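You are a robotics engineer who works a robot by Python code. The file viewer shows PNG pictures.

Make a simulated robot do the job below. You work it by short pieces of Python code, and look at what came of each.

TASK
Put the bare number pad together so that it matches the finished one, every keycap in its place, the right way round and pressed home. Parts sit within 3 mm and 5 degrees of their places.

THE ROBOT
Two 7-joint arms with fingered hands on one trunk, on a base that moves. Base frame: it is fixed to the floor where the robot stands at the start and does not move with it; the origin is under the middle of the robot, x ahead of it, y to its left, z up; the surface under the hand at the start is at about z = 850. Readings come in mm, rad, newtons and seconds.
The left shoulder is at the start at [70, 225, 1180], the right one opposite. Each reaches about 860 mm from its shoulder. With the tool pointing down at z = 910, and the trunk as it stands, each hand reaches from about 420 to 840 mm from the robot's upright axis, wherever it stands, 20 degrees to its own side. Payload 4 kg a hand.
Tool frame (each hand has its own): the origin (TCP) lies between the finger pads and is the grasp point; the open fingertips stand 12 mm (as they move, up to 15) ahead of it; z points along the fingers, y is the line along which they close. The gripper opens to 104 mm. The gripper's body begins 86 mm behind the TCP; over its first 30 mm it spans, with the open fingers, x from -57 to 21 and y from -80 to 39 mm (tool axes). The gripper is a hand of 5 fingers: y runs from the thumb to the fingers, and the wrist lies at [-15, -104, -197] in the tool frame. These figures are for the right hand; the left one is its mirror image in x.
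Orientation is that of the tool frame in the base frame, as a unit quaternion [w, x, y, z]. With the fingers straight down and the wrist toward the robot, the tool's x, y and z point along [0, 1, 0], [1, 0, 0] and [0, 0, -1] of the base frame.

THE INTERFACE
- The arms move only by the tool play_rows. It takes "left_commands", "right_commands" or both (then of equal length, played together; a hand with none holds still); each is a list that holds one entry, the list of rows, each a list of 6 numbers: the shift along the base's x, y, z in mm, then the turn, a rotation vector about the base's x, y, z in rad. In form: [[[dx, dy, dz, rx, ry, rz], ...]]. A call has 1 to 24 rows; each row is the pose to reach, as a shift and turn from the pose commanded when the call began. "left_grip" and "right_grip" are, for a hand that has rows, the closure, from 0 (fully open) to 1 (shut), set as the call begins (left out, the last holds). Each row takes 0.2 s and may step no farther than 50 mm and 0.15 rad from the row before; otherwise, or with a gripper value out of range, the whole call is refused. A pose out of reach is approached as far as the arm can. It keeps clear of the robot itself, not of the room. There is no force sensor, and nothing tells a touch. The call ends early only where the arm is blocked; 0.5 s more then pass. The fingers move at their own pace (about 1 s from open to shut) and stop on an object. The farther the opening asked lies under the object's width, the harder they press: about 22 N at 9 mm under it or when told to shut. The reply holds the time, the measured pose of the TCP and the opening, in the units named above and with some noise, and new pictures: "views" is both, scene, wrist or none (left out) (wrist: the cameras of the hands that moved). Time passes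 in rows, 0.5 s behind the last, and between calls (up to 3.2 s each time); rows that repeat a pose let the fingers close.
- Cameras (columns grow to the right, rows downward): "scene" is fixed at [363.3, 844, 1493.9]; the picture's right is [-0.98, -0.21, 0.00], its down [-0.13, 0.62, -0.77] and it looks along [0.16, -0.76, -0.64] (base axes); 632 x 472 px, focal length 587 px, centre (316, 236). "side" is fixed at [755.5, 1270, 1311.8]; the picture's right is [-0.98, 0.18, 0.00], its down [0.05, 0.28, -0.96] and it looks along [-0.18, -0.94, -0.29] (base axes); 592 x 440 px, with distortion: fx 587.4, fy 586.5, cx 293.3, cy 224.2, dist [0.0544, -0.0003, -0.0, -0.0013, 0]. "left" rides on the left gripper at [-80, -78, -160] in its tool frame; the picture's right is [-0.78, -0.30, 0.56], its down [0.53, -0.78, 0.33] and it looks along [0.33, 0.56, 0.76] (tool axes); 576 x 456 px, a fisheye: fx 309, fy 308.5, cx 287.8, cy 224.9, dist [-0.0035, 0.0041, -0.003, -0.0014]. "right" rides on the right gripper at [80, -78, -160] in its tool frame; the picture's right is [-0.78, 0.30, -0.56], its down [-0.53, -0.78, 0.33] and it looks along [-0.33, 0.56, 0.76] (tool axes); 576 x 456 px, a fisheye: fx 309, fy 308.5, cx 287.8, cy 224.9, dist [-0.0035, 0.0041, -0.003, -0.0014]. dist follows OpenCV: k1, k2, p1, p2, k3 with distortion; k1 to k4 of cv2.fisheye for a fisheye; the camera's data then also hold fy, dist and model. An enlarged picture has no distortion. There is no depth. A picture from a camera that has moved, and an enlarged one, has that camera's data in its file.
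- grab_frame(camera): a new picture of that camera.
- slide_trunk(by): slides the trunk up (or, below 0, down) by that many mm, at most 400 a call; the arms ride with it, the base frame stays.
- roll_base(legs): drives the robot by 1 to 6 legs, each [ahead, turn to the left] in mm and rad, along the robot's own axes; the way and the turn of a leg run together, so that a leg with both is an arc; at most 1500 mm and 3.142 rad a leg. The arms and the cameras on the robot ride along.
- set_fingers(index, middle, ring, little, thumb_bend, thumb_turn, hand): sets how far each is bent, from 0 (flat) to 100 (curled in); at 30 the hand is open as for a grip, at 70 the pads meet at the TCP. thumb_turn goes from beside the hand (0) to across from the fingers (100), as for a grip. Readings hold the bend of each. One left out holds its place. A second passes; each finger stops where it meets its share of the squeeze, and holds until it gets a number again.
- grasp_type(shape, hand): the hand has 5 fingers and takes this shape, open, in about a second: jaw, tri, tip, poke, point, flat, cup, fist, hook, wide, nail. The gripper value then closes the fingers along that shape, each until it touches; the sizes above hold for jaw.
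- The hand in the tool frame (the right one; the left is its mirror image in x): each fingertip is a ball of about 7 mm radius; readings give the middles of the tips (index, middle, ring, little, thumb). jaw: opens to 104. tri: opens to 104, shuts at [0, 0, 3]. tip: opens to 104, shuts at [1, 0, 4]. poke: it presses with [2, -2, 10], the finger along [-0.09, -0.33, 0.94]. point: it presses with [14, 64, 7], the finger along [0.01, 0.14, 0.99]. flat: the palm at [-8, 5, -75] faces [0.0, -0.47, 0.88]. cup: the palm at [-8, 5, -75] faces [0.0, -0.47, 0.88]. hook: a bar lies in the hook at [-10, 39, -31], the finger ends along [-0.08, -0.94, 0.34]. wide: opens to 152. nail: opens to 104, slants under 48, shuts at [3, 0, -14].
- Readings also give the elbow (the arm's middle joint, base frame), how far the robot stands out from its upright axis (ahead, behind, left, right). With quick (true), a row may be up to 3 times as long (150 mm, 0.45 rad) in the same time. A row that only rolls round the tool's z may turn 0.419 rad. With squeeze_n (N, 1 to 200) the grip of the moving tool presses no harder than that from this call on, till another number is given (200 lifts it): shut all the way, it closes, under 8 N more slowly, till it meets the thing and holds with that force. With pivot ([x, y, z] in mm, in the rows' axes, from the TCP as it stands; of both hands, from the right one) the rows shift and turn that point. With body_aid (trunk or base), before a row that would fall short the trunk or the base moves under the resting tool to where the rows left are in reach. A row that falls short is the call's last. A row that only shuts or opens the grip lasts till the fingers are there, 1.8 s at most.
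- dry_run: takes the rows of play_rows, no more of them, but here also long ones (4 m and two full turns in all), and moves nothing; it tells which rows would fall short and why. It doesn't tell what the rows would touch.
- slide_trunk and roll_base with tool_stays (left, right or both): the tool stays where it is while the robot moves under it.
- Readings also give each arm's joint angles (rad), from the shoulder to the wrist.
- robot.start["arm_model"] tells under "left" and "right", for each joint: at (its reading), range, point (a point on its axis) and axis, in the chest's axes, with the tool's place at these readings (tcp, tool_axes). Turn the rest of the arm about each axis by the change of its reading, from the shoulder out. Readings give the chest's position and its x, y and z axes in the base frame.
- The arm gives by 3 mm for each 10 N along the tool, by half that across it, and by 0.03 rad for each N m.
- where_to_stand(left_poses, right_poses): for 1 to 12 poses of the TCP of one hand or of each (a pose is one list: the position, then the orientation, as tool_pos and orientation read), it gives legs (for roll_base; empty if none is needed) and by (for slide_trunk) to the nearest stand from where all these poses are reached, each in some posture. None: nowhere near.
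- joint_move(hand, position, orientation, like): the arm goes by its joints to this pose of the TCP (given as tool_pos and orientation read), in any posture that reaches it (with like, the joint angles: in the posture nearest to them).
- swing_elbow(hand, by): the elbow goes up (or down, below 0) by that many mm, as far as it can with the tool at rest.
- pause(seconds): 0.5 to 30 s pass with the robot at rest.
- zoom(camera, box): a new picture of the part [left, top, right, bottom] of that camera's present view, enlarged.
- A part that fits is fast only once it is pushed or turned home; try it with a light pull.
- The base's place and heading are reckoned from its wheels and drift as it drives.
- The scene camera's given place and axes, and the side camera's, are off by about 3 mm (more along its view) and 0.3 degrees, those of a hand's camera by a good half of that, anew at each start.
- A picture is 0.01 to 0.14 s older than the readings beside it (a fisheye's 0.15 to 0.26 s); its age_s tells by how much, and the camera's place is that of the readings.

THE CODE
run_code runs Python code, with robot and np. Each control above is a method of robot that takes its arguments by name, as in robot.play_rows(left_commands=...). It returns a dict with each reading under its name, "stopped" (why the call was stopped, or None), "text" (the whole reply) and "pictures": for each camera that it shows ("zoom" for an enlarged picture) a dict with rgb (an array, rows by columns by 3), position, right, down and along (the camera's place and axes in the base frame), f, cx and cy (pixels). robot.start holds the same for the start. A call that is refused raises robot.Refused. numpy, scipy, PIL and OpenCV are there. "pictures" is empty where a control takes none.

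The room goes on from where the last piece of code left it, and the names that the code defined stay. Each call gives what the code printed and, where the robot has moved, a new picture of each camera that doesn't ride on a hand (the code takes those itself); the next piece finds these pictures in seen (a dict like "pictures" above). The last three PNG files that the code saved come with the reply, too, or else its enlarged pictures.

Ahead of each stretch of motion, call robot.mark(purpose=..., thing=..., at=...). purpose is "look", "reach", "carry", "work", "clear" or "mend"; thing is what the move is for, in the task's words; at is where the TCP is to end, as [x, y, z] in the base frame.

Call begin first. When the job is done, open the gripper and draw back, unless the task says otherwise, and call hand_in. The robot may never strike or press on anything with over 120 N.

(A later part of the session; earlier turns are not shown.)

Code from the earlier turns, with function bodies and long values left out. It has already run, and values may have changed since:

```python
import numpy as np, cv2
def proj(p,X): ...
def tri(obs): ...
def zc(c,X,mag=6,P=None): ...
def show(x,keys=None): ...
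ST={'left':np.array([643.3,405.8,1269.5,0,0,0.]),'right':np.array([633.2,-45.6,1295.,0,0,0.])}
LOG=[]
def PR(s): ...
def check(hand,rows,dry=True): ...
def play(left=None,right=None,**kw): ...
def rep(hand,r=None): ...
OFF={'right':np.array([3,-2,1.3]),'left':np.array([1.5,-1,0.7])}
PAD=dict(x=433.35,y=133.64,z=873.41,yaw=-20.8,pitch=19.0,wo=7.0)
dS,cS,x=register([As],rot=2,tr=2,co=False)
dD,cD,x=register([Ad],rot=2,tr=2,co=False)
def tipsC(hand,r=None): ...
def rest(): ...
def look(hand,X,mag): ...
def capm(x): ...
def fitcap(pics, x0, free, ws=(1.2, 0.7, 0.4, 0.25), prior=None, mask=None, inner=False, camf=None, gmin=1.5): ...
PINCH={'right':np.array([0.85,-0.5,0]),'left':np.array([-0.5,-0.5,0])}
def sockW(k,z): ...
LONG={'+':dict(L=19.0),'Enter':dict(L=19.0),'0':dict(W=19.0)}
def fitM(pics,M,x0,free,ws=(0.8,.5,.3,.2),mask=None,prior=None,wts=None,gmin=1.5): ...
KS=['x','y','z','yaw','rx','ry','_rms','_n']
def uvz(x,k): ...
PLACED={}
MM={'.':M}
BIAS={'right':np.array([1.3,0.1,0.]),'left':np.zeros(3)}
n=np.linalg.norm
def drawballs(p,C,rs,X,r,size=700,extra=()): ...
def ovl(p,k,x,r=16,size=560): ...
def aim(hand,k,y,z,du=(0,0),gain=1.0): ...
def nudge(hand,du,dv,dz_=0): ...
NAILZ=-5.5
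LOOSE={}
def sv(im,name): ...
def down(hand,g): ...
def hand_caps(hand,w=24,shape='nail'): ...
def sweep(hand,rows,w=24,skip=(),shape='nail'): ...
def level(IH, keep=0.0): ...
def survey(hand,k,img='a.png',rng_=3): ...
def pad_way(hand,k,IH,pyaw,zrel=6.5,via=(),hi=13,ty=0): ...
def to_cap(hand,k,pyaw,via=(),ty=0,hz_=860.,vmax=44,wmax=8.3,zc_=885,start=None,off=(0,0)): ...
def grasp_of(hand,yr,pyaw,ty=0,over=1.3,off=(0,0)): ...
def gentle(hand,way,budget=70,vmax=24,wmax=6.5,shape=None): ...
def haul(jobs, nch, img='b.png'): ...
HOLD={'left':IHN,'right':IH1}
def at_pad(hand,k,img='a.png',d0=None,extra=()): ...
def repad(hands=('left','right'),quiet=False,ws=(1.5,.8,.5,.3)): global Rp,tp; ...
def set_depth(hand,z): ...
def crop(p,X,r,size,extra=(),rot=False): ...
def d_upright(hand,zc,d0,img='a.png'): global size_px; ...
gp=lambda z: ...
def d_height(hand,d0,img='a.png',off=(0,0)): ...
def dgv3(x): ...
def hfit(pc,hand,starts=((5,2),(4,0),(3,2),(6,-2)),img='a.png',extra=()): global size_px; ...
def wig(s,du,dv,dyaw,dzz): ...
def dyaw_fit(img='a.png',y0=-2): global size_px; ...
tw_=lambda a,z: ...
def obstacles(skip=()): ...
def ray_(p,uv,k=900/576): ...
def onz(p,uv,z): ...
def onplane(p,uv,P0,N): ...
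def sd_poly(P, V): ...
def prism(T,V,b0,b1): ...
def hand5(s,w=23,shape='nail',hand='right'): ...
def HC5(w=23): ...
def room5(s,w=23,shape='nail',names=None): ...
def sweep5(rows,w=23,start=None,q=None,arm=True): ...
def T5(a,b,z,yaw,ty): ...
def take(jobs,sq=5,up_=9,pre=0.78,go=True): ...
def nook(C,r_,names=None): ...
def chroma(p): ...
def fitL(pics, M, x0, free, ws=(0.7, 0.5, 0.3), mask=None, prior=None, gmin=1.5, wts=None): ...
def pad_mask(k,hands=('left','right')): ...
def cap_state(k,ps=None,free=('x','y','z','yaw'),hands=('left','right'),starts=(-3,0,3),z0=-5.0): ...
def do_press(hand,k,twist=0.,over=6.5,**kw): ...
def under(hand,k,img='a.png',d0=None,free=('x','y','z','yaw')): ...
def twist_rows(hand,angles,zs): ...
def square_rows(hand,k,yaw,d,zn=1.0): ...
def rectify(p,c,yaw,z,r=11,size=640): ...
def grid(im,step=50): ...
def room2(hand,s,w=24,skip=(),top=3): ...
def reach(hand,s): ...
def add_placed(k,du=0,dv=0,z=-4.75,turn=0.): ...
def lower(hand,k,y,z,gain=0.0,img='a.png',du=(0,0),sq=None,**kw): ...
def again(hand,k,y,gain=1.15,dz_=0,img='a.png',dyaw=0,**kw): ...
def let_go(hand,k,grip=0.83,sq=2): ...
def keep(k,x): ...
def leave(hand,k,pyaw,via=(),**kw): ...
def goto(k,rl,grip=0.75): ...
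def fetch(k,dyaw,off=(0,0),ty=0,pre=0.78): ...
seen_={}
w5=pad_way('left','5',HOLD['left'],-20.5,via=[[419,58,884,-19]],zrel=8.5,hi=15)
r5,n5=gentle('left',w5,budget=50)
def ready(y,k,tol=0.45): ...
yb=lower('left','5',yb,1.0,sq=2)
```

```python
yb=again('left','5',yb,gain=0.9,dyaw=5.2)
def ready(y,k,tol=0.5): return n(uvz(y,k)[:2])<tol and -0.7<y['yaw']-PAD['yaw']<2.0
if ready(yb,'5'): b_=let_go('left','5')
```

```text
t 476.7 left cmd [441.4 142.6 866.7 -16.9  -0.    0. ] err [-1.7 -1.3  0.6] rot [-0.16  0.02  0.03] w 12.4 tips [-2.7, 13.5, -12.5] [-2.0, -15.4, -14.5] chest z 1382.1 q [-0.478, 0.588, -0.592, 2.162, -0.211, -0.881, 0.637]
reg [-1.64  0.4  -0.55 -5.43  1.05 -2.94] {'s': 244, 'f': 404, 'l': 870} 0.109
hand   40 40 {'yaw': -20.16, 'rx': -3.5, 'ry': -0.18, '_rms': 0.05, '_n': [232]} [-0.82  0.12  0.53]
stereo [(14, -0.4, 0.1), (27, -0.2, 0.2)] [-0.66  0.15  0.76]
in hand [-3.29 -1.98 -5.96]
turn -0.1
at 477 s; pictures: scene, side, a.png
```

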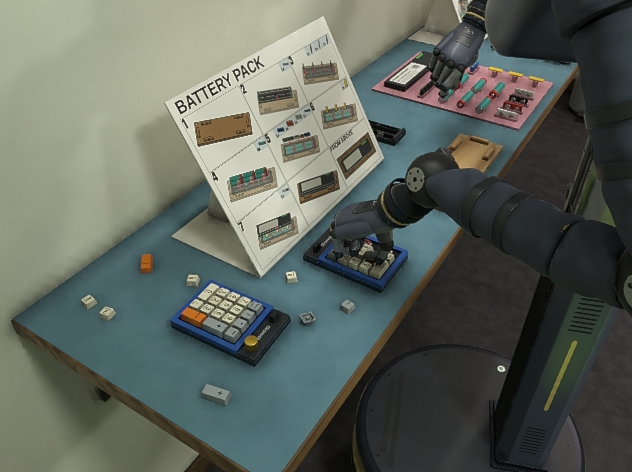

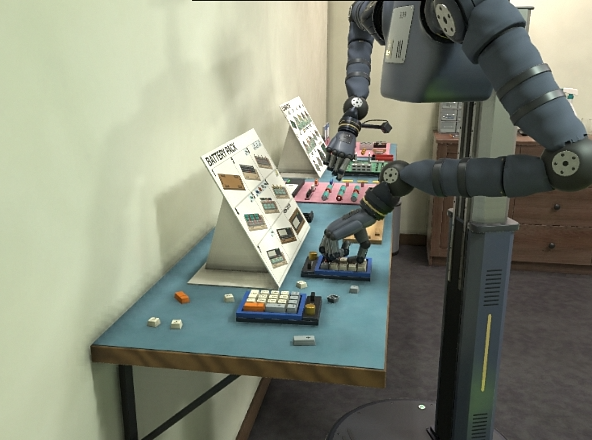

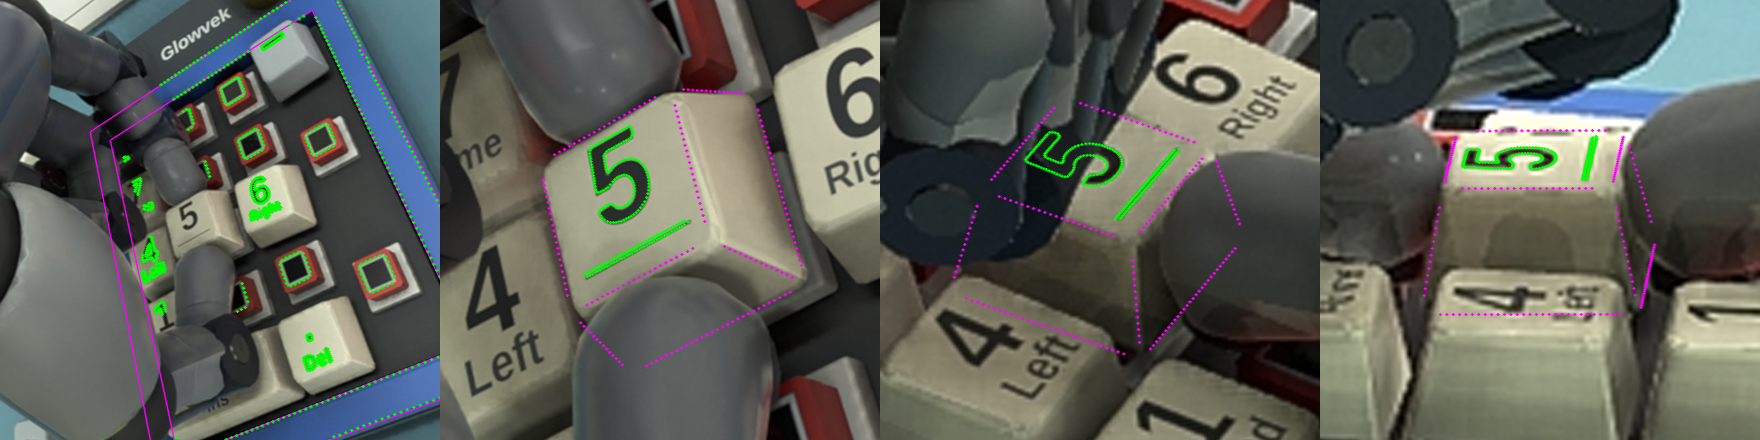

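```python
robot.mark(purpose='carry',thing='keycap 5',at=[float(v) for v in nudge('left',0.6,-0.14)[:3]])
yb=again('left','5',yb,gain=0.9); print(ready(yb,'5'))
```

```text
t 477.4 left cmd [441.1 142.  866.7 -16.9  -0.    0. ] err [-1.2 -0.6  0.6] rot [-0.16  0.02  0.03] w 12.4 tips [-2.7, 13.5, -12.5] [-2.0, -15.4, -14.5] chest z 1382.1 q [-0.478, 0.588, -0.592, 2.162, -0.211, -0.881, 0.637]
reg [-1.4   0.52 -0.33 -4.76  0.92 -3.25] {'s': 234, 'f': 403, 'l': 843} 0.107
hand   39 39 {'yaw': -20.05, 'rx': -3.64, 'ry': 0.24, '_rms': 0.04, '_n': [238]} [-0.38  0.05  0.95]
stereo [(14, 0.1, 0.1), (27, 0.3, 0.1)] [-0.45  0.22  0.77]
in hand [-3.11 -1.9  -5.76]
turn 0.1
False
at 477 s; pictures: scene, side, a.png
```

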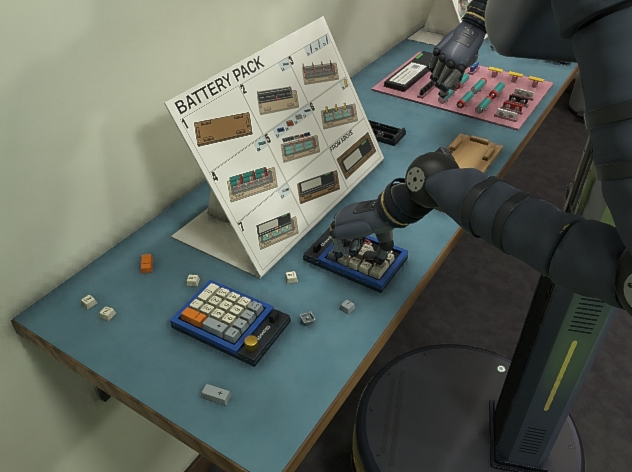

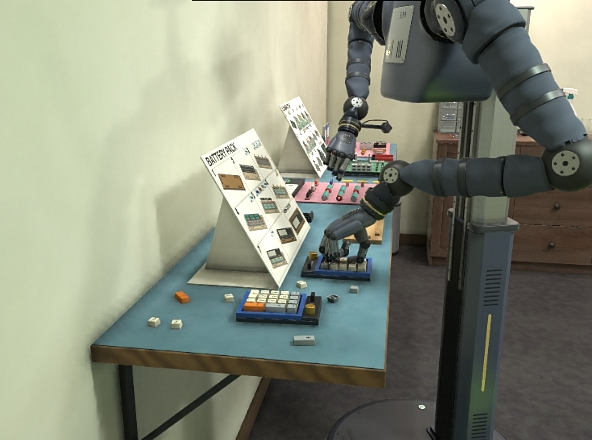

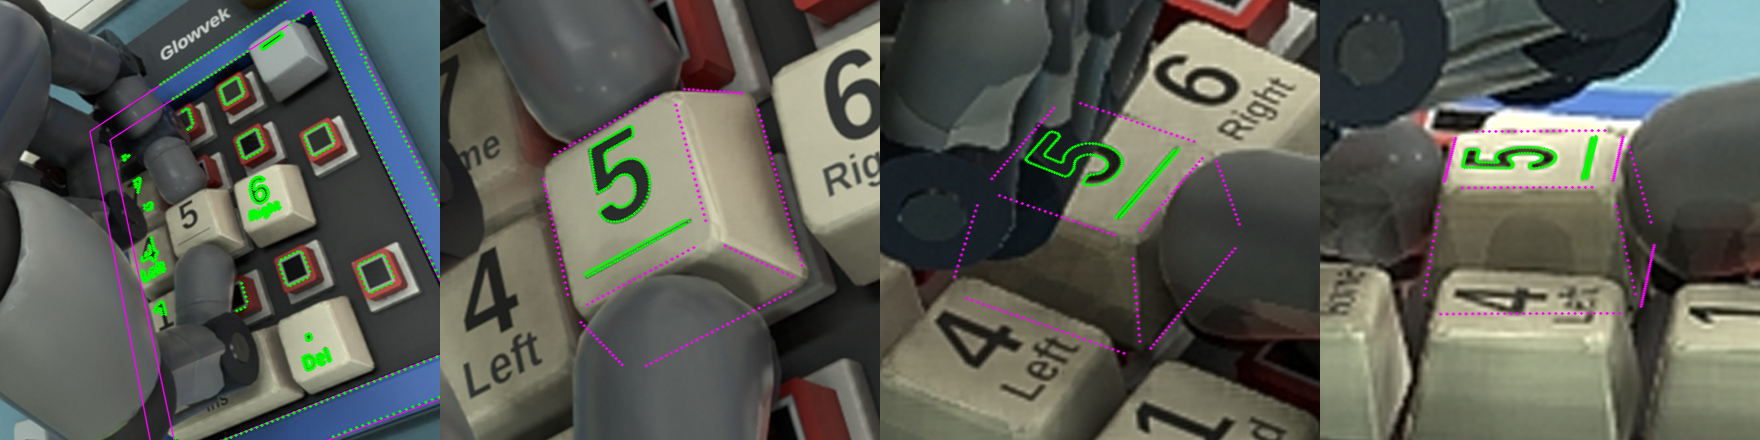

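```python
b_=let_go('left','5')
```

```text
t 478.9 left cmd [441.1 142.  866.7 -16.9  -0.    0. ] err [-1.2 -0.5  0.6] rot [-0.16  0.02  0.03] w 18.1 tips [-2.7, 16.0, -13.6] [-2.4, -17.0, -14.7] chest z 1382.1 q [-0.478, 0.588, -0.592, 2.162, -0.211, -0.881, 0.637]
reg [-1.37  0.61 -0.35 -3.7   1.41 -3.3 ] {'s': 241, 'f': 398, 'l': 859} 0.112
legend [40. 25. 29.] [ 0.   0.  -5.2]
5 turn -0.3 [np.float64(-0.6), np.float64(-0.6), np.float64(-0.6), np.float64(-0.1), np.float64(-0.3)] uvz [-0.03 -0.19 -5.21] tilt -0.7 -0.8 [176, 0, 46] 0.03
at 479 s; pictures: scene, side, a.png
```

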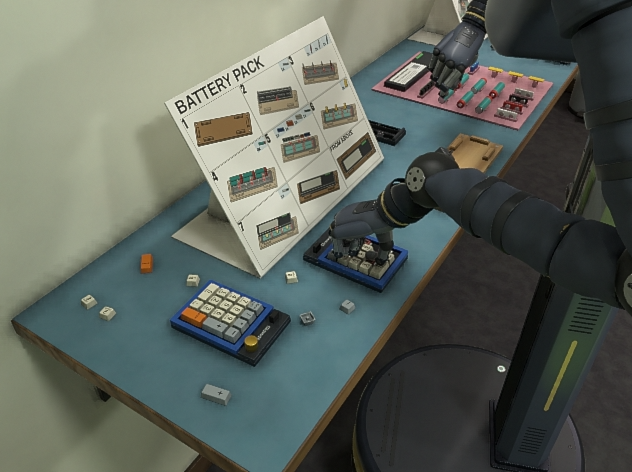

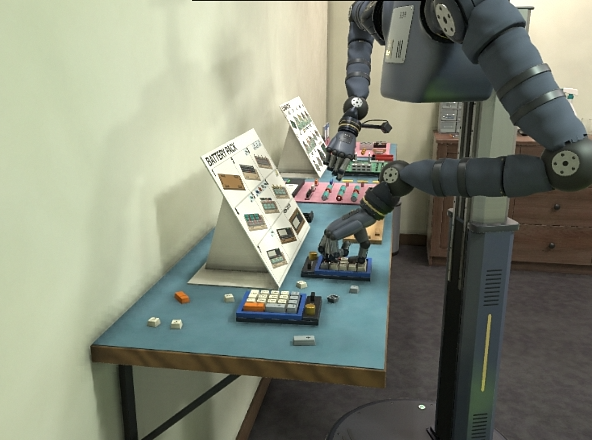

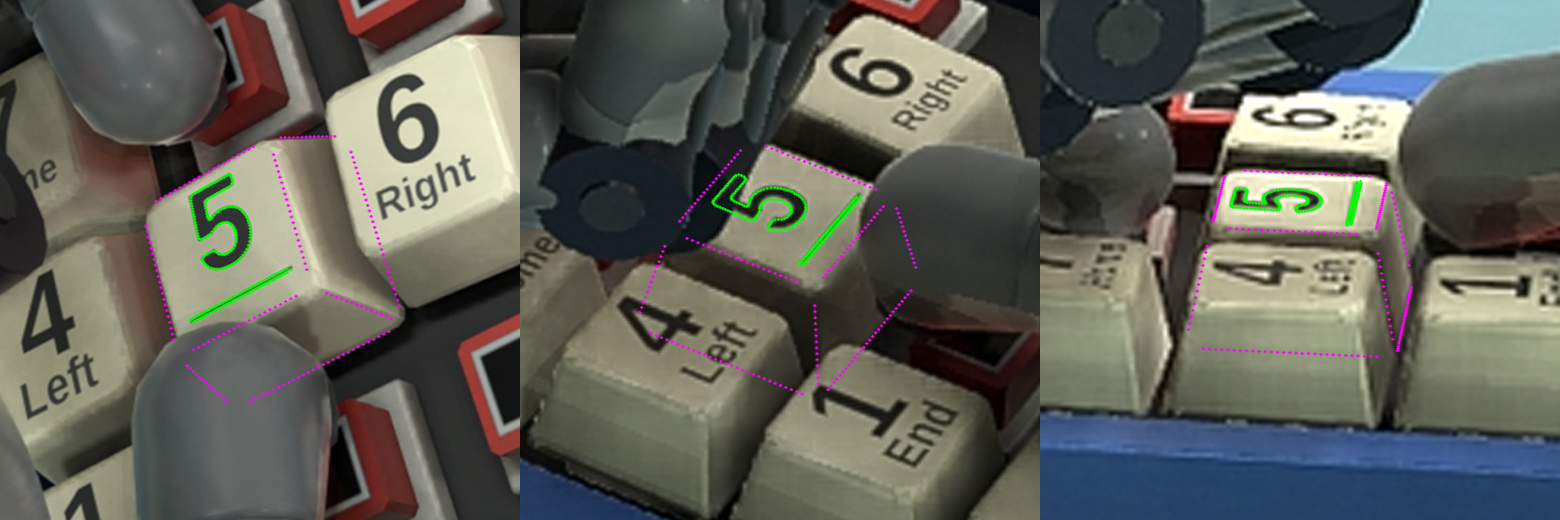

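```python
do_press('left','5'); keep('5',b_)
rl=leave('left','/',-117,zc_=887); print(rl.round(1)); print(check('left',rl)); print(sweep('left',rl,skip=('/',)))
g=grasp_of('left',LOOSE['/'],-116.7); print(g.round(1),room2('left',g,skip=('/',)))
```

```text
t 482.1 left cmd [439.6 141.8 864.9 -16.9  -0.    0. ] err [ 0.6 -0.8  4.6] rot [-0.44 -0.18  0.03] w 4.7 tips [-3.9, 7.5, -14.8] [-2.7, -8.7, -16.2] chest z 1381.5 q [-0.482, 0.586, -0.59, 2.169, -0.215, -0.881, 0.635]
[[ 439.6  141.8  875.9  -16.9   -0.     0. ]
 [ 439.7  145.1  878.8  -20.5   -0.     0. ]
 [ 440.   151.5  883.   -27.4   -0.     0. ]
 [ 440.3  158.9  883.9  -35.6   -0.     0. ]
 [ 440.7  166.4  883.7  -43.7   -0.     0. ]
 [ 441.   173.9  883.5  -51.9   -0.     0. ]
 [ 441.4  181.4  883.1  -60.    -0.     0. ]
 [ 441.7  188.8  882.7  -68.2   -0.     0. ]
 [ 442.   196.3  882.1  -76.3   -0.     0. ]
 [ 442.4  203.8  881.4  -84.4   -0.     0. ]
 [ 442.7  211.3  880.4  -92.6   -0.     0. ]
 [ 443.1  218.7  879.2 -100.7   -0.     0. ]
 [ 443.4  226.2  874.2 -108.9    0.     0. ]
 [ 443.6  231.5  866.6 -114.6    0.     0. ]
 [ 443.7  233.7  863.  -117.     0.     0. ]
 [ 443.7  233.7  860.  -117.     0.     0. ]]
rows 16 sign 81 wall 318 wrist 322..429 | every row is in reach
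[(0.2, 'seated 0', 0), (2.7, 'pad keys', 0), (4.3, 'seated 1', 0), (4.5, 'seated 5', 0)]
[ 443.8  233.7  842.  -116.7    0.     0. ] [(2.3, 'pad frame'), (4.3, '*'), (6.9, 'seated 0')]
at 482 s; pictures: scene, side
```

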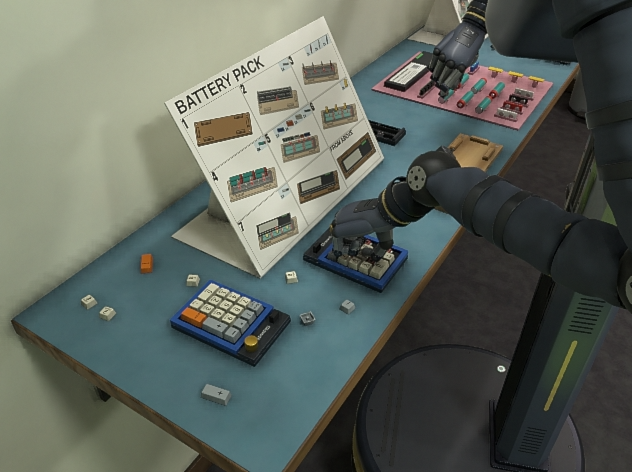

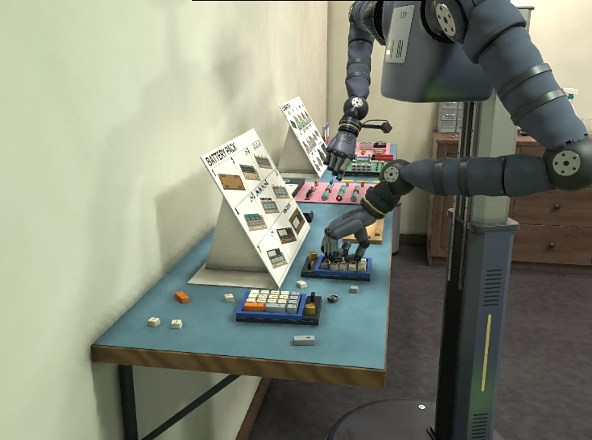

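```python
H=hand_caps('left',24)
for py in (-116.7,-26.7,63.3,-206.7):
    g=grasp_of('left',LOOSE['/'],py); print(py,g.round(1),room2('left',g,skip=('/',)))
g=grasp_of('left',LOOSE['/'],-116.7); p_,R_=PR(g); C=H[:,:3]@R_.T+p_-OFF['left']; c,Ro,hx,hy,zt=obstacles()['pad frame']; q=(C-c)@Ro; e=np.stack([abs(q[:,0])-hx,abs(q[:,1])-hy,C[:,2]-zt],1); dd=n(np.maximum(e,0),axis=1)+np.minimum(e.max(1),0)-H[:,3]
for i in np.argsort(dd)[:5]: print(i,H[i].round(1),C[i].round(1),e[i].round(1),dd[i].round(1))
```

```text
-116.7 [ 443.8  233.7  842.  -116.7    0.     0. ] [(2.3, 'pad frame'), (4.3, '*'), (6.9, 'seated 0')]
-26.7 [443.5 238.  842.  -26.7   0.    0. ] [(15.1, '*'), (39.3, 'fin deck'), (40.3, '9')]
63.3 [439.3 237.7 842.   63.3   0.    0. ] [(1.5, 'pad frame'), (12.5, 'seated 0'), (12.6, 'pad keys')]
-206.7 [ 439.5  233.5  842.  -206.7    0.     0. ] [(13.8, 'pad frame'), (14.0, 'seated 0'), (17.1, 'pad keys')]
9 [ -1.2  43.4 -31.8   9. ] [424.2 198.2 875.8] [  9.6 -25.8   6. ] 2.3
10 [ -1.1  47.4 -37.9   9.2] [422.5 194.5 881.9] [  5.7 -25.4  12.1] 4.1
8 [ -1.4  39.4 -25.6   8.8] [425.8 201.8 869.7] [ 13.6 -26.1  -0.1] 4.9
32 [ 14.   36.  -33.    9.5] [441.1 197.9 877. ] [ 15.2 -41.8   7.2] 7.4
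37 [ 14.   36.  -33.    9.5] [441.1 197.9 877. ] [ 15.2 -41.8   7.2] 7.4
at 482 s; pictures: none, as the robot has not moved
```

```python
goto('/',rl,grip=0.77)
yr=survey('left','/',img='b.png'); g=grasp_of('left',yr,yr['yaw']); print(g.round(1),(g-ST['left']).round(1),room2('left',g,w=22,skip=('/',)))
repad(); _=cap_state('5',z0=-4.6)
```

```text
t 486.1 left cmd [ 443.7  233.7  860.  -117.     0.     0. ] err [-1.1 -0.4  1.4] rot [-0.05 -0.22  0.18] w 25.3 tips [-1.7, 19.2, -13.2] [-1.9, -19.0, -14.8] chest z 1381.8 q [0.483, 1.079, -1.314, 1.806, 1.644, -0.906, -1.637]
/ {'x': 444.54, 'y': 239.56, 'yaw': -117.28, '_rms': 0.03, '_n': [71]} free z 850.12 0.044
fixed cameras {'x': 442.55, 'y': 238.4, 'z': 850.84, 'yaw': -116.74} -> hand {'x': 444.59, 'y': 239.35, 'z': 851.06, 'yaw': -117.34} legend points 66
[ 445.8  234.6  842.3 -117.3    0.     0. ] [  2.    0.9 -17.7  -0.3   0.    0. ] [(2.7, '*'), (4.7, 'pad frame'), (9.2, 'seated 0')]
pad moved [-0.15 -0.06 -0.01] {'s': 14, 'f': 281, 'l': 0} 0.049
5 turn -3.0 [np.float64(-3.0), np.float64(0.0), np.float64(3.0)] uvz [ 0.   0.  -4.6] tilt 0 0 [0, 0] 0.0
at 486 s; pictures: scene, side, b.png
```

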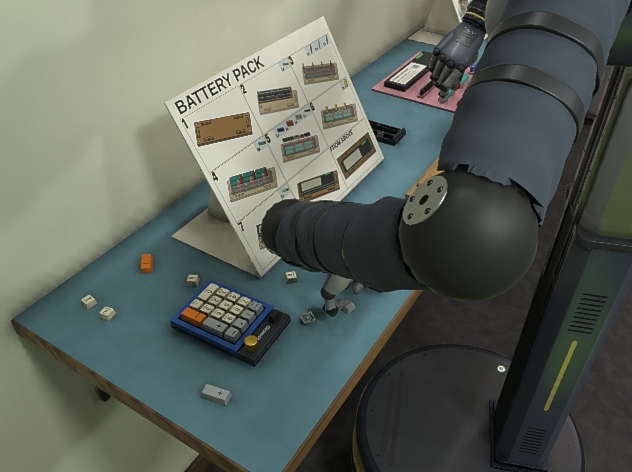

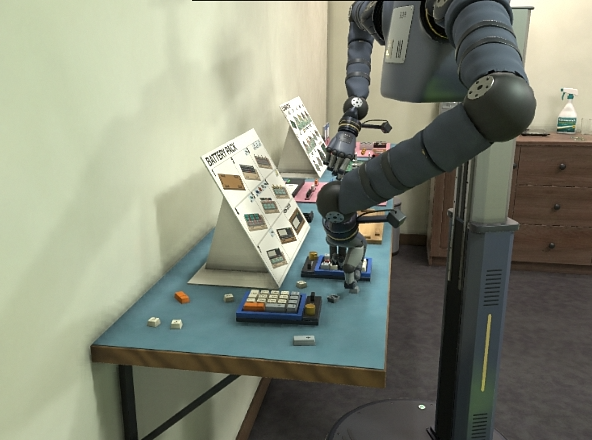

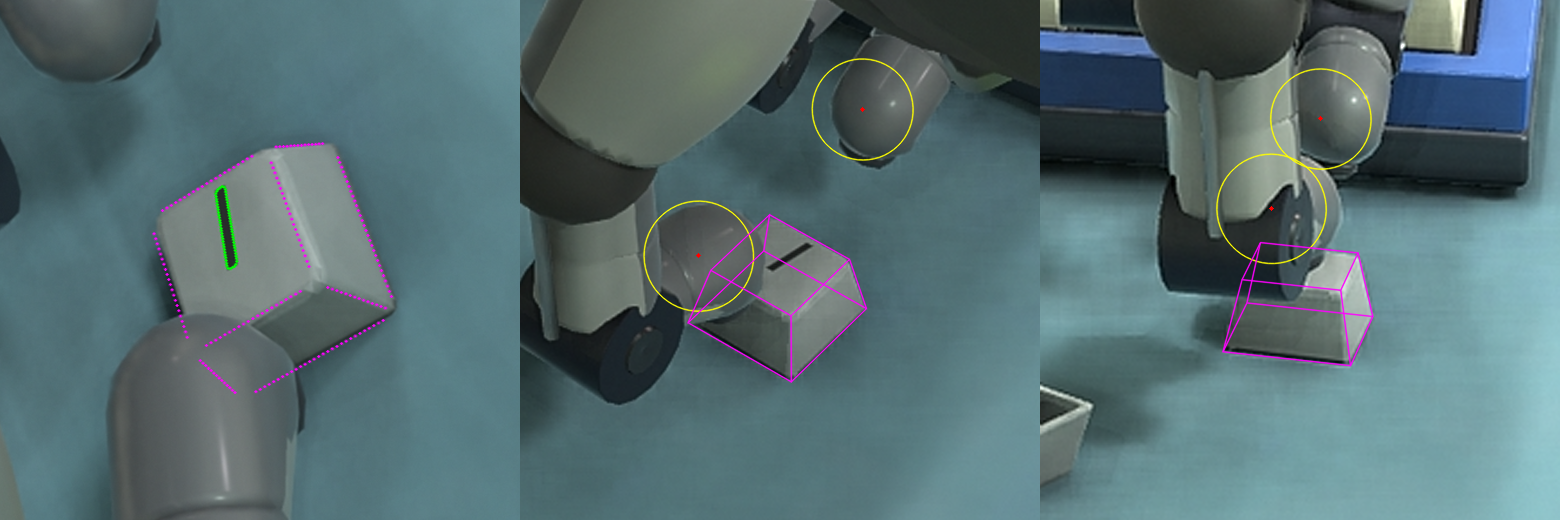

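```python
IHs=take({'left':('/',yr,g)},pre=0.79); HOLD['left']=level(IHs['left']); print(HOLD['left'][1])
set_depth('left',-5.5)
w=pad_way('left','/',HOLD['left'],-20,via=[],zrel=9,hi=16); print(np.array(w).round(1))
```

```text
t 487.9 left cmd [ 445.8  234.6  842.3 -117.3    0.     0. ] err [ 0.2 -1.4  0. ] rot [-0.17 -0.2   0.05] w 14.0 tips [-2.9, 12.8, -14.0] [-1.7, -15.8, -14.6] chest z 1381.7 q [0.469, 1.04, -1.318, 1.74, 1.648, -0.901, -1.682]
gripped 39 {'x': 445.0, 'y': 240.28, 'z': 850.16, 'yaw': -118.29, 'rx': -0.27, 'ry': -0.19, '_rms': 0.01, '_n': [155]} [-2.97 -1.82 -5.9 ]
held 39 {'x': 444.67, 'y': 240.71, 'z': 858.09, 'yaw': -115.47, 'rx': -3.04, 'ry': -4.32, '_rms': 0.03, '_n': [147]} [-3.46 -2.04 -4.83] w 11.9
left in hand [-3.79 -2.36 -5.47]
[-3.78917599 -2.36452463 -5.47214976]
[[ 449.9  221.2  869.4 -110.1    0.     0. ]
 [ 475.5  137.3  880.5  -29.     0.     0. ]
 [ 477.8  129.7  874.5  -22.1    0.     0. ]]
at 489 s; pictures: scene, side, a.png
```

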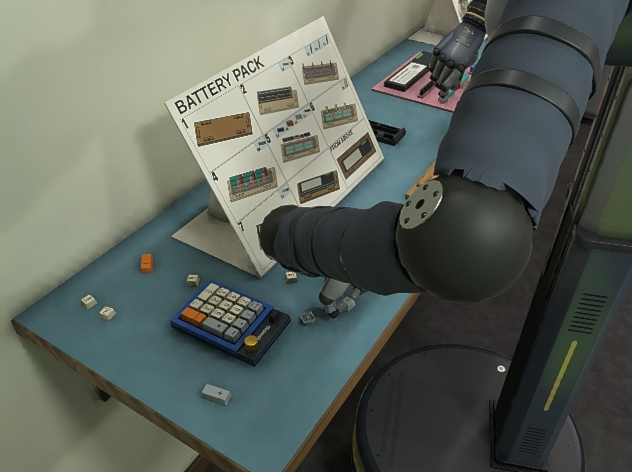

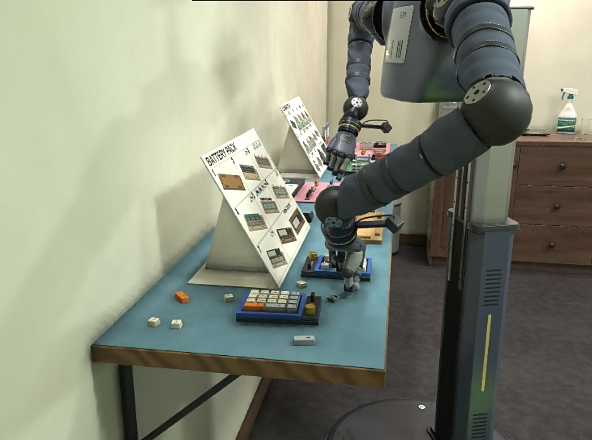

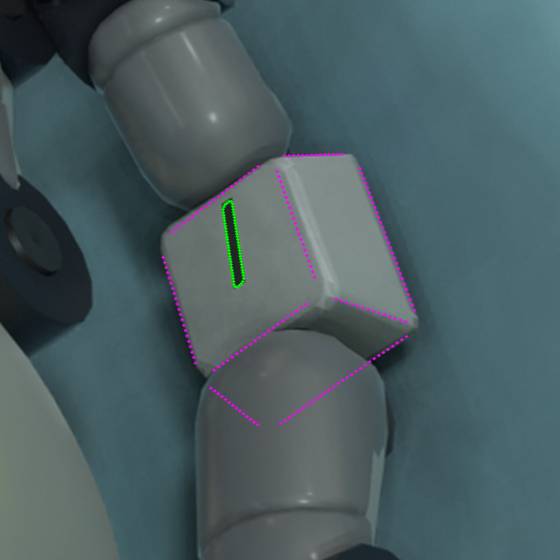

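```python
def cap_room(hand,k,rows,IH,skip=()):
    O=obstacles(tuple(skip)+(k,)); L_=LONG.get(k,{}); hx,hy=8.9+L_.get('W',0)/2,8.9+L_.get('L',0)/2
    Pc=np.array([[a*hx,b*hy,0] for a in np.linspace(-1,1,5) for b in np.linspace(-1,1,7)]); best={}; rows=np.vstack([ST[hand],rows])
    for i in range(len(rows)-1):
        for f in (.34,.67,1):
            p,R=PR(rows[i]*(1-f)+rows[i+1]*f); C=(Pc@IH[0].T+IH[1])@R.T+p-OFF[hand]
            for kk,(c,Ro,ax,ay,zt) in O.items():
                q=(C-c)@Ro; e=np.stack([abs(q[:,0])-ax,abs(q[:,1])-ay,C[:,2]-zt],1); v=float((n(np.maximum(e,0),axis=1)+np.minimum(e.max(1),0)).min())
                if v<best.get(kk,(1e9,))[0]: best[kk]=(v,i)
    return sorted([(round(v[0],1),kk,v[1]) for kk,v in best.items()])[:4]
w=pad_way('left','/',HOLD['left'],-20,via=[[456,198,879,-95]],zrel=9,hi=16); r,n_=gentle('left',w,budget=60)
print(r[::3].round(1)); print(check('left',r)); print(sweep('left',r,w=14,skip=('/',))); print(cap_room('left','/',r,HOLD['left']))
```

```text
gentle: rows 32 in 2 calls; bias [-80.  24.  53.]
[[ 446.7  231.5  860.3 -116.4    0.     0. ]
 [ 451.5  213.8  875.5 -106.8    0.     0. ]
 [ 455.   201.4  878.7  -97.7    0.     0. ]
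 [ 457.9  191.7  879.3  -89.5    0.     0. ]
 [ 460.4  183.5  879.6  -81.7    0.     0. ]
 [ 462.2  177.9  879.8  -76.     0.     0. ]
 [ 464.4  171.2  880.   -68.8    0.     0. ]
 [ 467.3  162.2  880.2  -58.7    0.     0. ]
 [ 470.3  152.8  880.4  -47.8    0.     0. ]
 [ 473.6  142.8  880.5  -36.3    0.     0. ]
 [ 477.3  131.3  876.4  -23.8    0.     0. ]]
rows 32 sign 46 wall 278 wrist 341..429 | every row is in reach
[(6.5, 'seated 7', 31), (6.8, 'seated 4', 31), (6.9, 'seated 5', 31), (7.1, 'seated Num', 31)]
[(3.6, 'seated Num', 31), (5.8, 'seated 7', 31), (8.6, 'pad keys', 31), (8.8, 'seated 4', 18)]
at 489 s; pictures: scene, side
```

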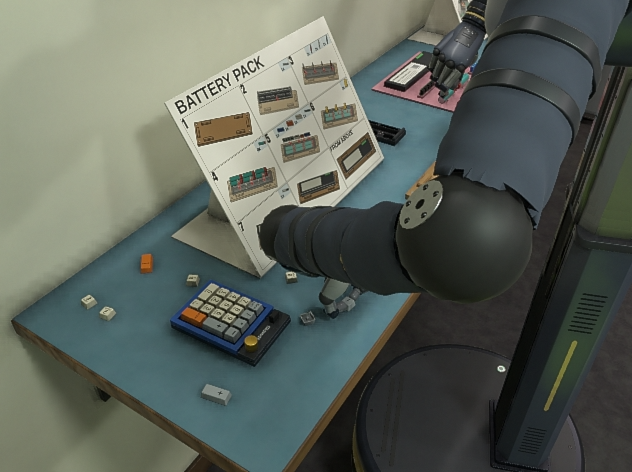

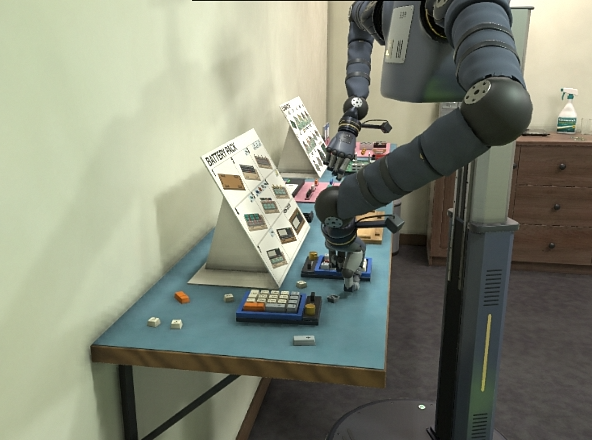

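```python
robot.mark(purpose='carry',thing='keycap /',at=[float(v) for v in r[-1][:3]])
haul({'left':('/',HOLD['left'],r)},n_); repad(); yb=at_pad('left','/',d0=np.r_[BIAS['left'],0,0,0]); print('turn',round(yb['yaw']-PAD['yaw'],1))
g,J=aim('left','/',yb,0.9,gain=0); print((g-ST['left']).round(2),room2('left',g,w=19,skip=('/',),top=5))
```

```text
Traceback (most recent call last):
  File "code289", line 2, in <module>
    haul({'left':('/',HOLD['left'],r)},n_); repad(); yb=at_pad('left','/',d0=np.r_[BIAS['left'],0,0,0]); print('turn',round(yb['yaw']-PAD['yaw'],1))
    ~~~~^^^^^^^^^^^^^^^^^^^^^^^^^^^^^^^^^^
  File "code169", line 19, in haul
    if w<5: raise RuntimeError(h_+' lost it')
            ^^^^^^^^^^^^^^^^^^^^^^^^^^^^^^^^^
RuntimeError: left lost it
at 492 s; pictures: scene, side, b.png
```

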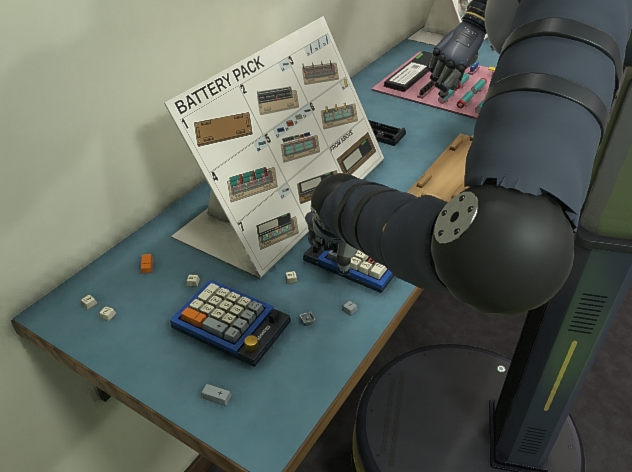

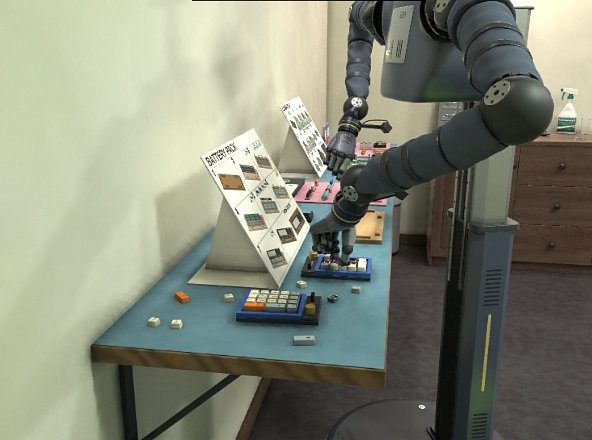

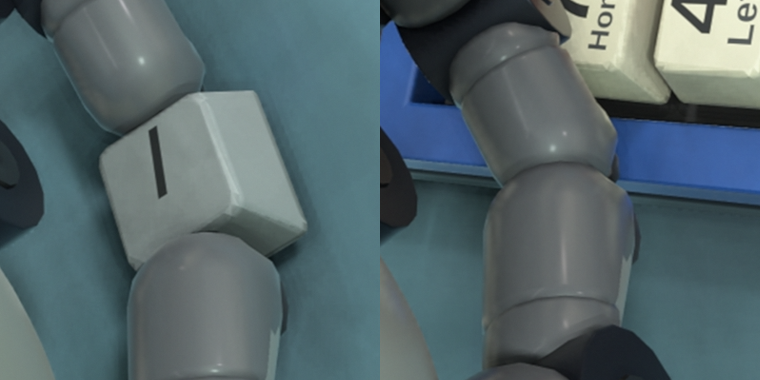

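```python
X=np.array([442,242,856.]); ps=[cS(zc('scene',X,6)),cD(zc('side',X,6))]
sv(np.hstack([crop(p,X,30,600) for p in ps]),'a.png')
for t_,d_ in LOG:
    for h_,(s,p_,q_) in d_.items():
        if s[2]<846 and abs(s[4])<8: print(t_,h_,s.round(1),(np.array(p_)-s[:3]).round(1))
print(OFF,PINCH,NAILZ)
```

```text
133.7 right [419.8  23.9 843.4  70.7   0.    0. ] [ 0.   0.5 -0.5]
134.4 right [419.8  23.9 843.4  70.7   0.    0. ] [ 0.4  0.8 -0.1]
157.2 left [455.8 340.2 843.2   1.1   0.    0. ] [1.3 1.2 0.3]
158.5 left [455.8 340.2 843.2   1.1   0.    0. ] [1.1 1.1 0.4]
178.4 left [720.7 322.3 843.   51.6   0.    0. ] [-1.8 -1.2  2.1]
179.7 left [720.7 322.3 843.   51.6   0.    0. ] [-2.1 -1.4  2.4]
193.9 left [728.3 397.4 840.6  26.    0.    0. ] [ 0.3 -1.   3.2]
194.6 left [728.3 397.4 840.6  26.    0.    0. ] [ 0.8 -1.3  2.6]
262.9 left [ 494.3  435.5  841.8 -183.8    0.     0. ] [-0.6  0.7  1.6]
262.9 right [ 362.1 -348.6  841.5   61.9    0.     0. ] [0.7 0.7 1.5]
264.2 left [ 494.3  435.5  841.8 -183.8    0.     0. ] [-1.  0.  2.]
264.2 right [ 362.1 -348.6  841.5   61.9    0.     0. ] [ 1.6 -0.3  1.6]
301.1 left [669.6 415.5 842.1  13.6   0.    0. ] [-1.3 -0.8  0.8]
302.0 left [669.6 415.5 842.1  13.6   0.    0. ] [-1.2 -0.8  0.9]
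385.7 left [767.3 270.9 841.1 -41.7   0.    0. ] [ 0.7 -1.2  2. ]
387.0 left [767.3 270.9 841.1 -41.7   0.    0. ] [ 0.4 -1.   2.2]
446.2 left [798.9 374.6 841.1  -0.8   0.    0. ] [-0.6 -1.   1.8]
446.9 left [798.9 374.6 841.1  -0.8   0.    0. ] [ 0.9 -0.2  2.2]
469.3 left [412.5   2.9 840.5 -16.5   0.    0. ] [ 0.1 -1.1  1.1]
470.0 left [412.5   2.9 840.5 -16.5   0.    0. ] [ 0.  -0.4  3.9]
487.0 left [ 445.8  234.6  842.3 -117.3    0.     0. ] [ 0.2 -1.5  0.1]
487.9 left [ 445.8  234.6  842.3 -117.3    0.     0. ] [ 0.2 -1.4  0. ]
{'right': array([ 2.1, -3.6, -1.9]), 'left': array([-1.02340323, -2.6724541 , -1.99031729])} {'right': array([ 2.8, -0.8,  0. ]), 'left': array([-2.9, -0.8,  0. ])} -5.5
at 492 s; pictures: a.png
```

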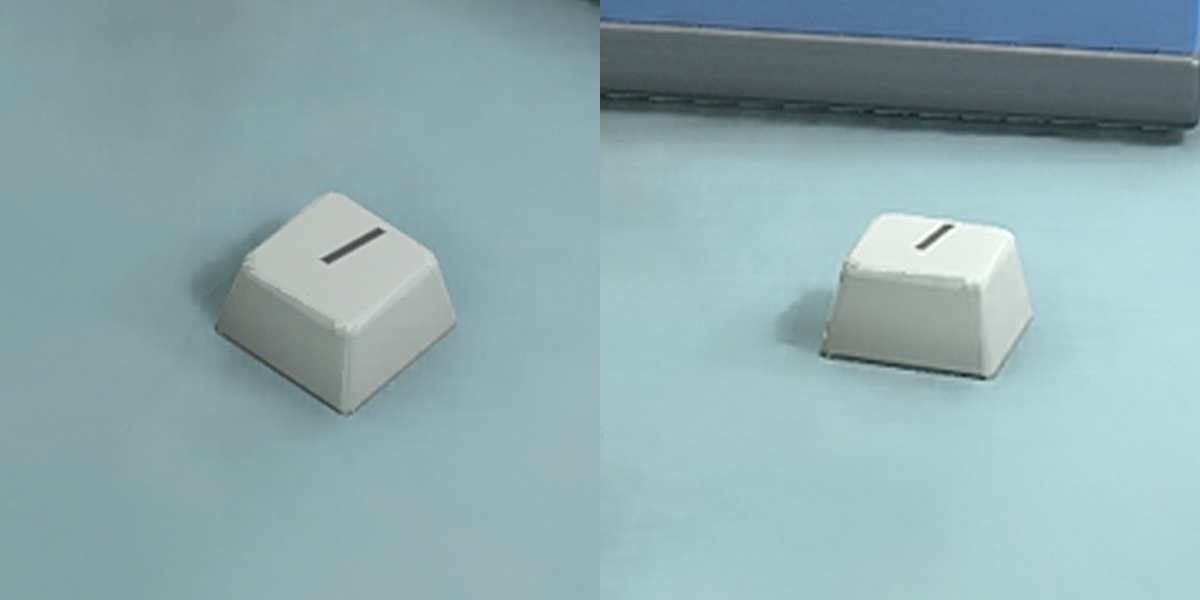

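```python
x0=dict(LOOSE['/']); t_=tri([ps[0],ps[1]],[proj(ps[0],X)[0],proj(ps[1],X)[0]]) if False else None
best=None
for dx_ in (-3,0,3):
  for dy_ in (0,4,8):
    y=fitcap(ps,dict(x0,x=x0['x']+dx_,y=x0['y']+dy_,yaw=-119),['x','y','yaw'],ws=(2.5,1.5,.8,.4,.25))
    if best is None or sum(y['_n'])/(y['_rms']+.05)>sum(best['_n'])/(best['_rms']+.05): best=y
print(show(best,KS),best['_n'],best['_rms']); y=fitM(ps,MM['/'],best,['x','y','z','yaw']); print(show(y,KS))
sv(np.hstack([ovl(p,'/',y,24,560) for p in ps]),'a.png')
LOOSE['/'].update(x=y['x'],y=y['y'],yaw=y['yaw']); print(ST['left'])
for py in (0,90): g=grasp_of('left',LOOSE['/'],y['yaw']+py); print(g.round(1),room2('left',g,w=22,skip=('/',)))
```

```text
{'x': 438.6, 'y': 240.21, 'z': 850.84, 'yaw': -119.4, 'rx': 0.0, 'ry': 0.0, '_rms': 0.16, '_n': [106, 106]} [106, 106] 0.16467669550568606
{'x': 438.51, 'y': 239.94, 'z': 850.52, 'yaw': -120.14, 'rx': 0.0, 'ry': 0.0, '_rms': 0.09, '_n': [128, 128]}
[462.18890991 177.94552189 879.81145629 -76.01940075   0.           0.        ]
[ 439.6  235.1  842.  -120.1    0.     0. ] [(3.6, 'pad frame'), (7.0, '*'), (8.1, 'seated 0')]
[439.6 239.4 842.  -30.1   0.    0. ] [(17.0, '*'), (39.4, 'pad frame'), (41.0, 'fin deck')]
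at 492 s; pictures: a.png
```

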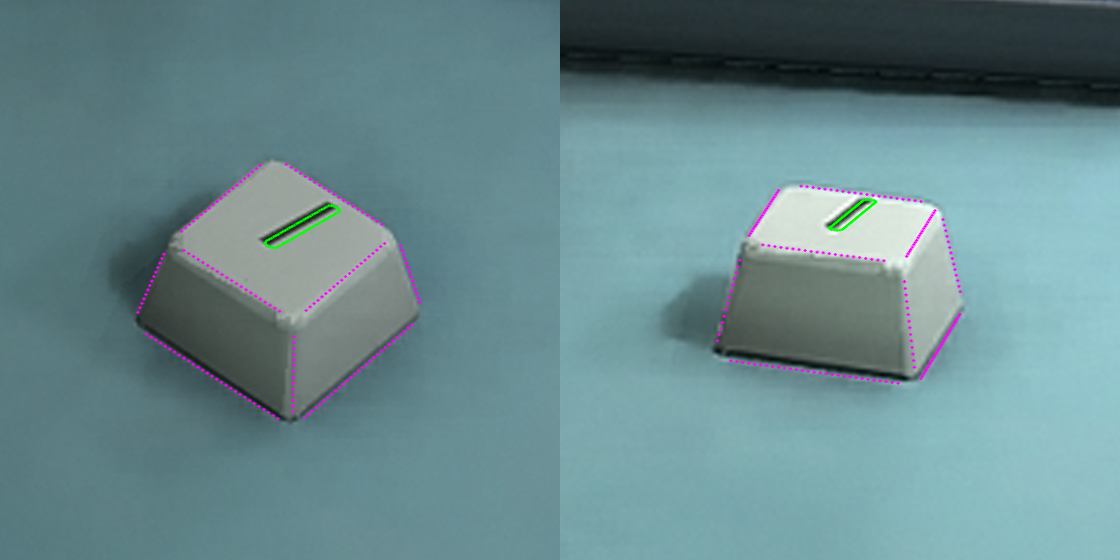

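```python
rl=to_cap('left','/',-120,zc_=880); rl[0,2]=max(rl[0,2],879.5); print(rl.round(1)); print(sweep('left',rl,skip=('/',)),check('left',rl))
assert sweep('left',rl,skip=('/',))[0][0]>4
robot.mark(purpose='mend',thing='keycap /',at=[float(v) for v in rl[-1][:3]]); play(left=rl,left_grip=0.77,squeeze_n=200); rest(); rep('left')
yr=survey('left','/',img='b.png'); g=grasp_of('left',yr,yr['yaw']); print(g.round(1),(g-ST['left']).round(1),room2('left',g,w=22,skip=('/',)))
```

```text
[[ 460.3  182.8  884.9  -79.8    0.     0. ]
 [ 456.6  192.   887.6  -86.8    0.     0. ]
 [ 452.4  202.8  884.   -95.1    0.     0. ]
 [ 448.1  213.5  878.3 -103.4    0.     0. ]
 [ 443.9  224.3  871.6 -111.7    0.     0. ]
 [ 440.9  231.9  865.9 -117.5    0.     0. ]
 [ 439.6  235.1  863.  -120.     0.     0. ]
 [ 439.6  235.1  860.  -120.     0.     0. ]]
[(10.3, 'seated 7', 0), (13.0, 'pad frame', 7), (13.8, 'seated 4', 0), (14.8, 'seated Num', 0)] rows 8 sign 81 wall 300 wrist 374..429 | every row is in reach
t 494.8 left cmd [ 439.6  235.1  860.  -120.     0.     0. ] err [-0.4 -1.8  1.8] rot [-0.06 -0.22  0.34] w 23.6 tips [-2.6, 18.7, -14.6] [-3.1, -19.9, -15.1] chest z 1381.4 q [0.529, 1.082, -1.37, 1.812, 1.653, -0.913, -1.667]
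/ {'x': 440.91, 'y': 242.17, 'yaw': -120.77, '_rms': 0.04, '_n': [72]} free z 850.01 0.039
fixed cameras {'x': 438.51, 'y': 239.94, 'z': 850.84, 'yaw': -120.14} -> hand {'x': 440.96, 'y': 241.89, 'z': 850.97, 'yaw': -120.79} legend points 66
[ 442.   237.   842.2 -120.8    0.     0. ] [  2.4   1.9 -17.8  -0.8   0.    0. ] [(3.8, '*'), (6.1, 'pad frame'), (10.6, 'seated 0')]
at 495 s; pictures: scene, side, b.png
```

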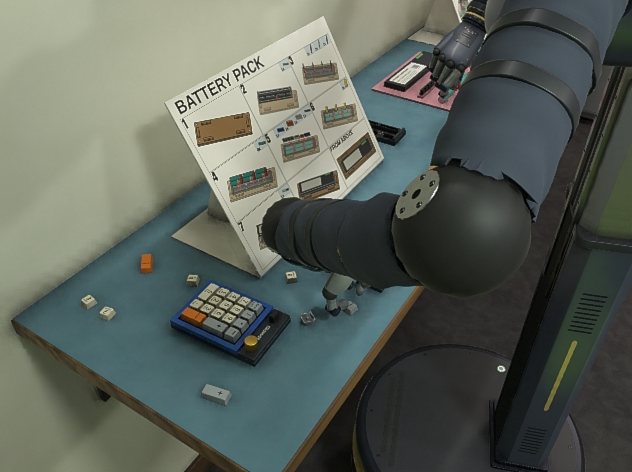

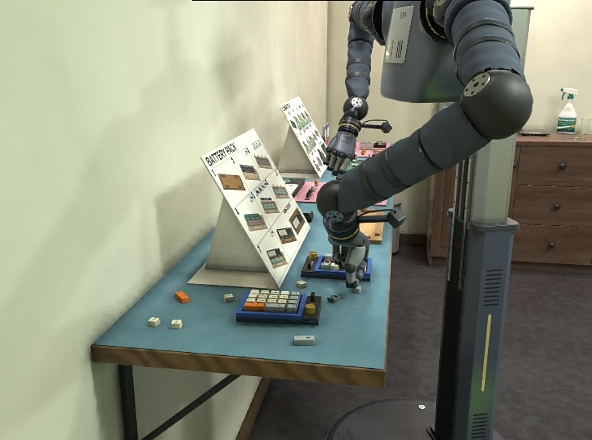

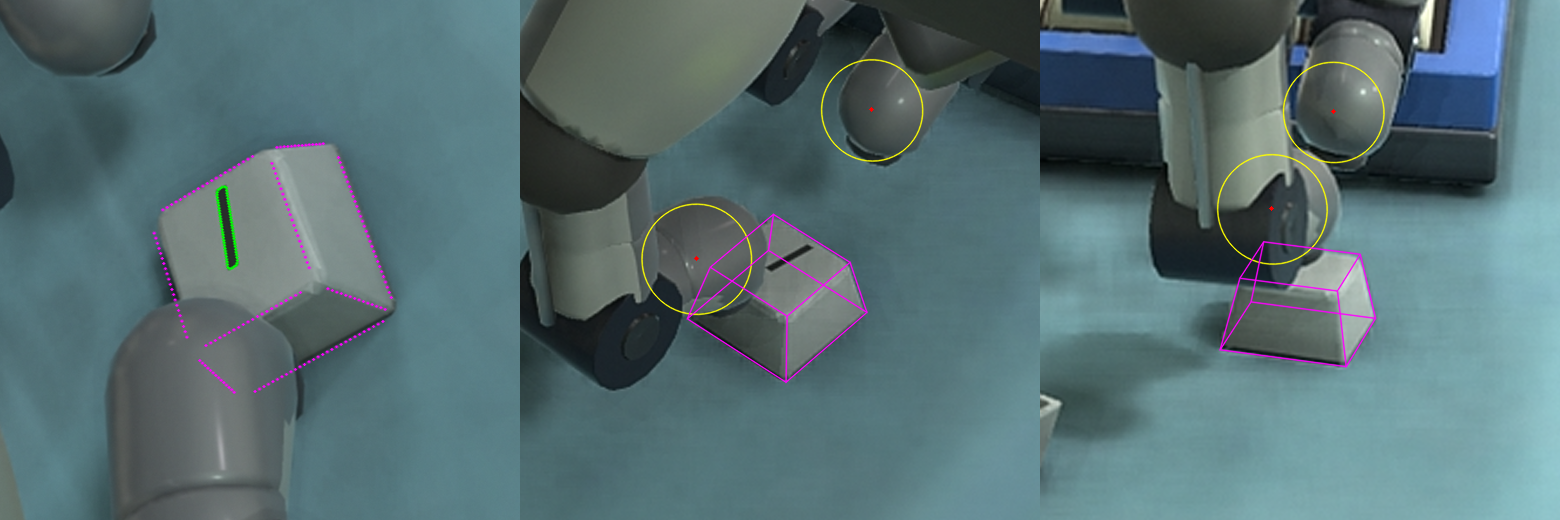

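```python
g=grasp_of('left',yr,yr['yaw'],over=2.8); robot.mark(purpose='mend',thing='keycap /',at=[float(v) for v in g[:3]])
play(left=down('left',g)); rep('left')
T=tipsC('left'); X=np.array([LOOSE['/']['x'],LOOSE['/']['y'],856]); Cz=look('left',X,6)
sv(np.hstack([ovl(Cz,'/',yr,24,560)]+[drawballs(p,T[[0,4]],[7,7.4],X,26,size=560,extra=[capm(LOOSE['/'])]) for p in (cS(zc('scene',X,6)),cD(zc('side',X,6)))]),'a.png')
```

```text
t 495.9 left cmd [ 442.   237.   840.7 -120.8    0.     0. ] err [-0.4 -0.2  2.6] rot [-0.17 -0.19  0.16] w 23.4 tips [-2.6, 18.7, -14.6] [-3.1, -19.9, -15.1] chest z 1381.4 q [0.513, 1.044, -1.372, 1.738, 1.663, -0.915, -1.728]
at 496 s; pictures: scene, side, a.png
```

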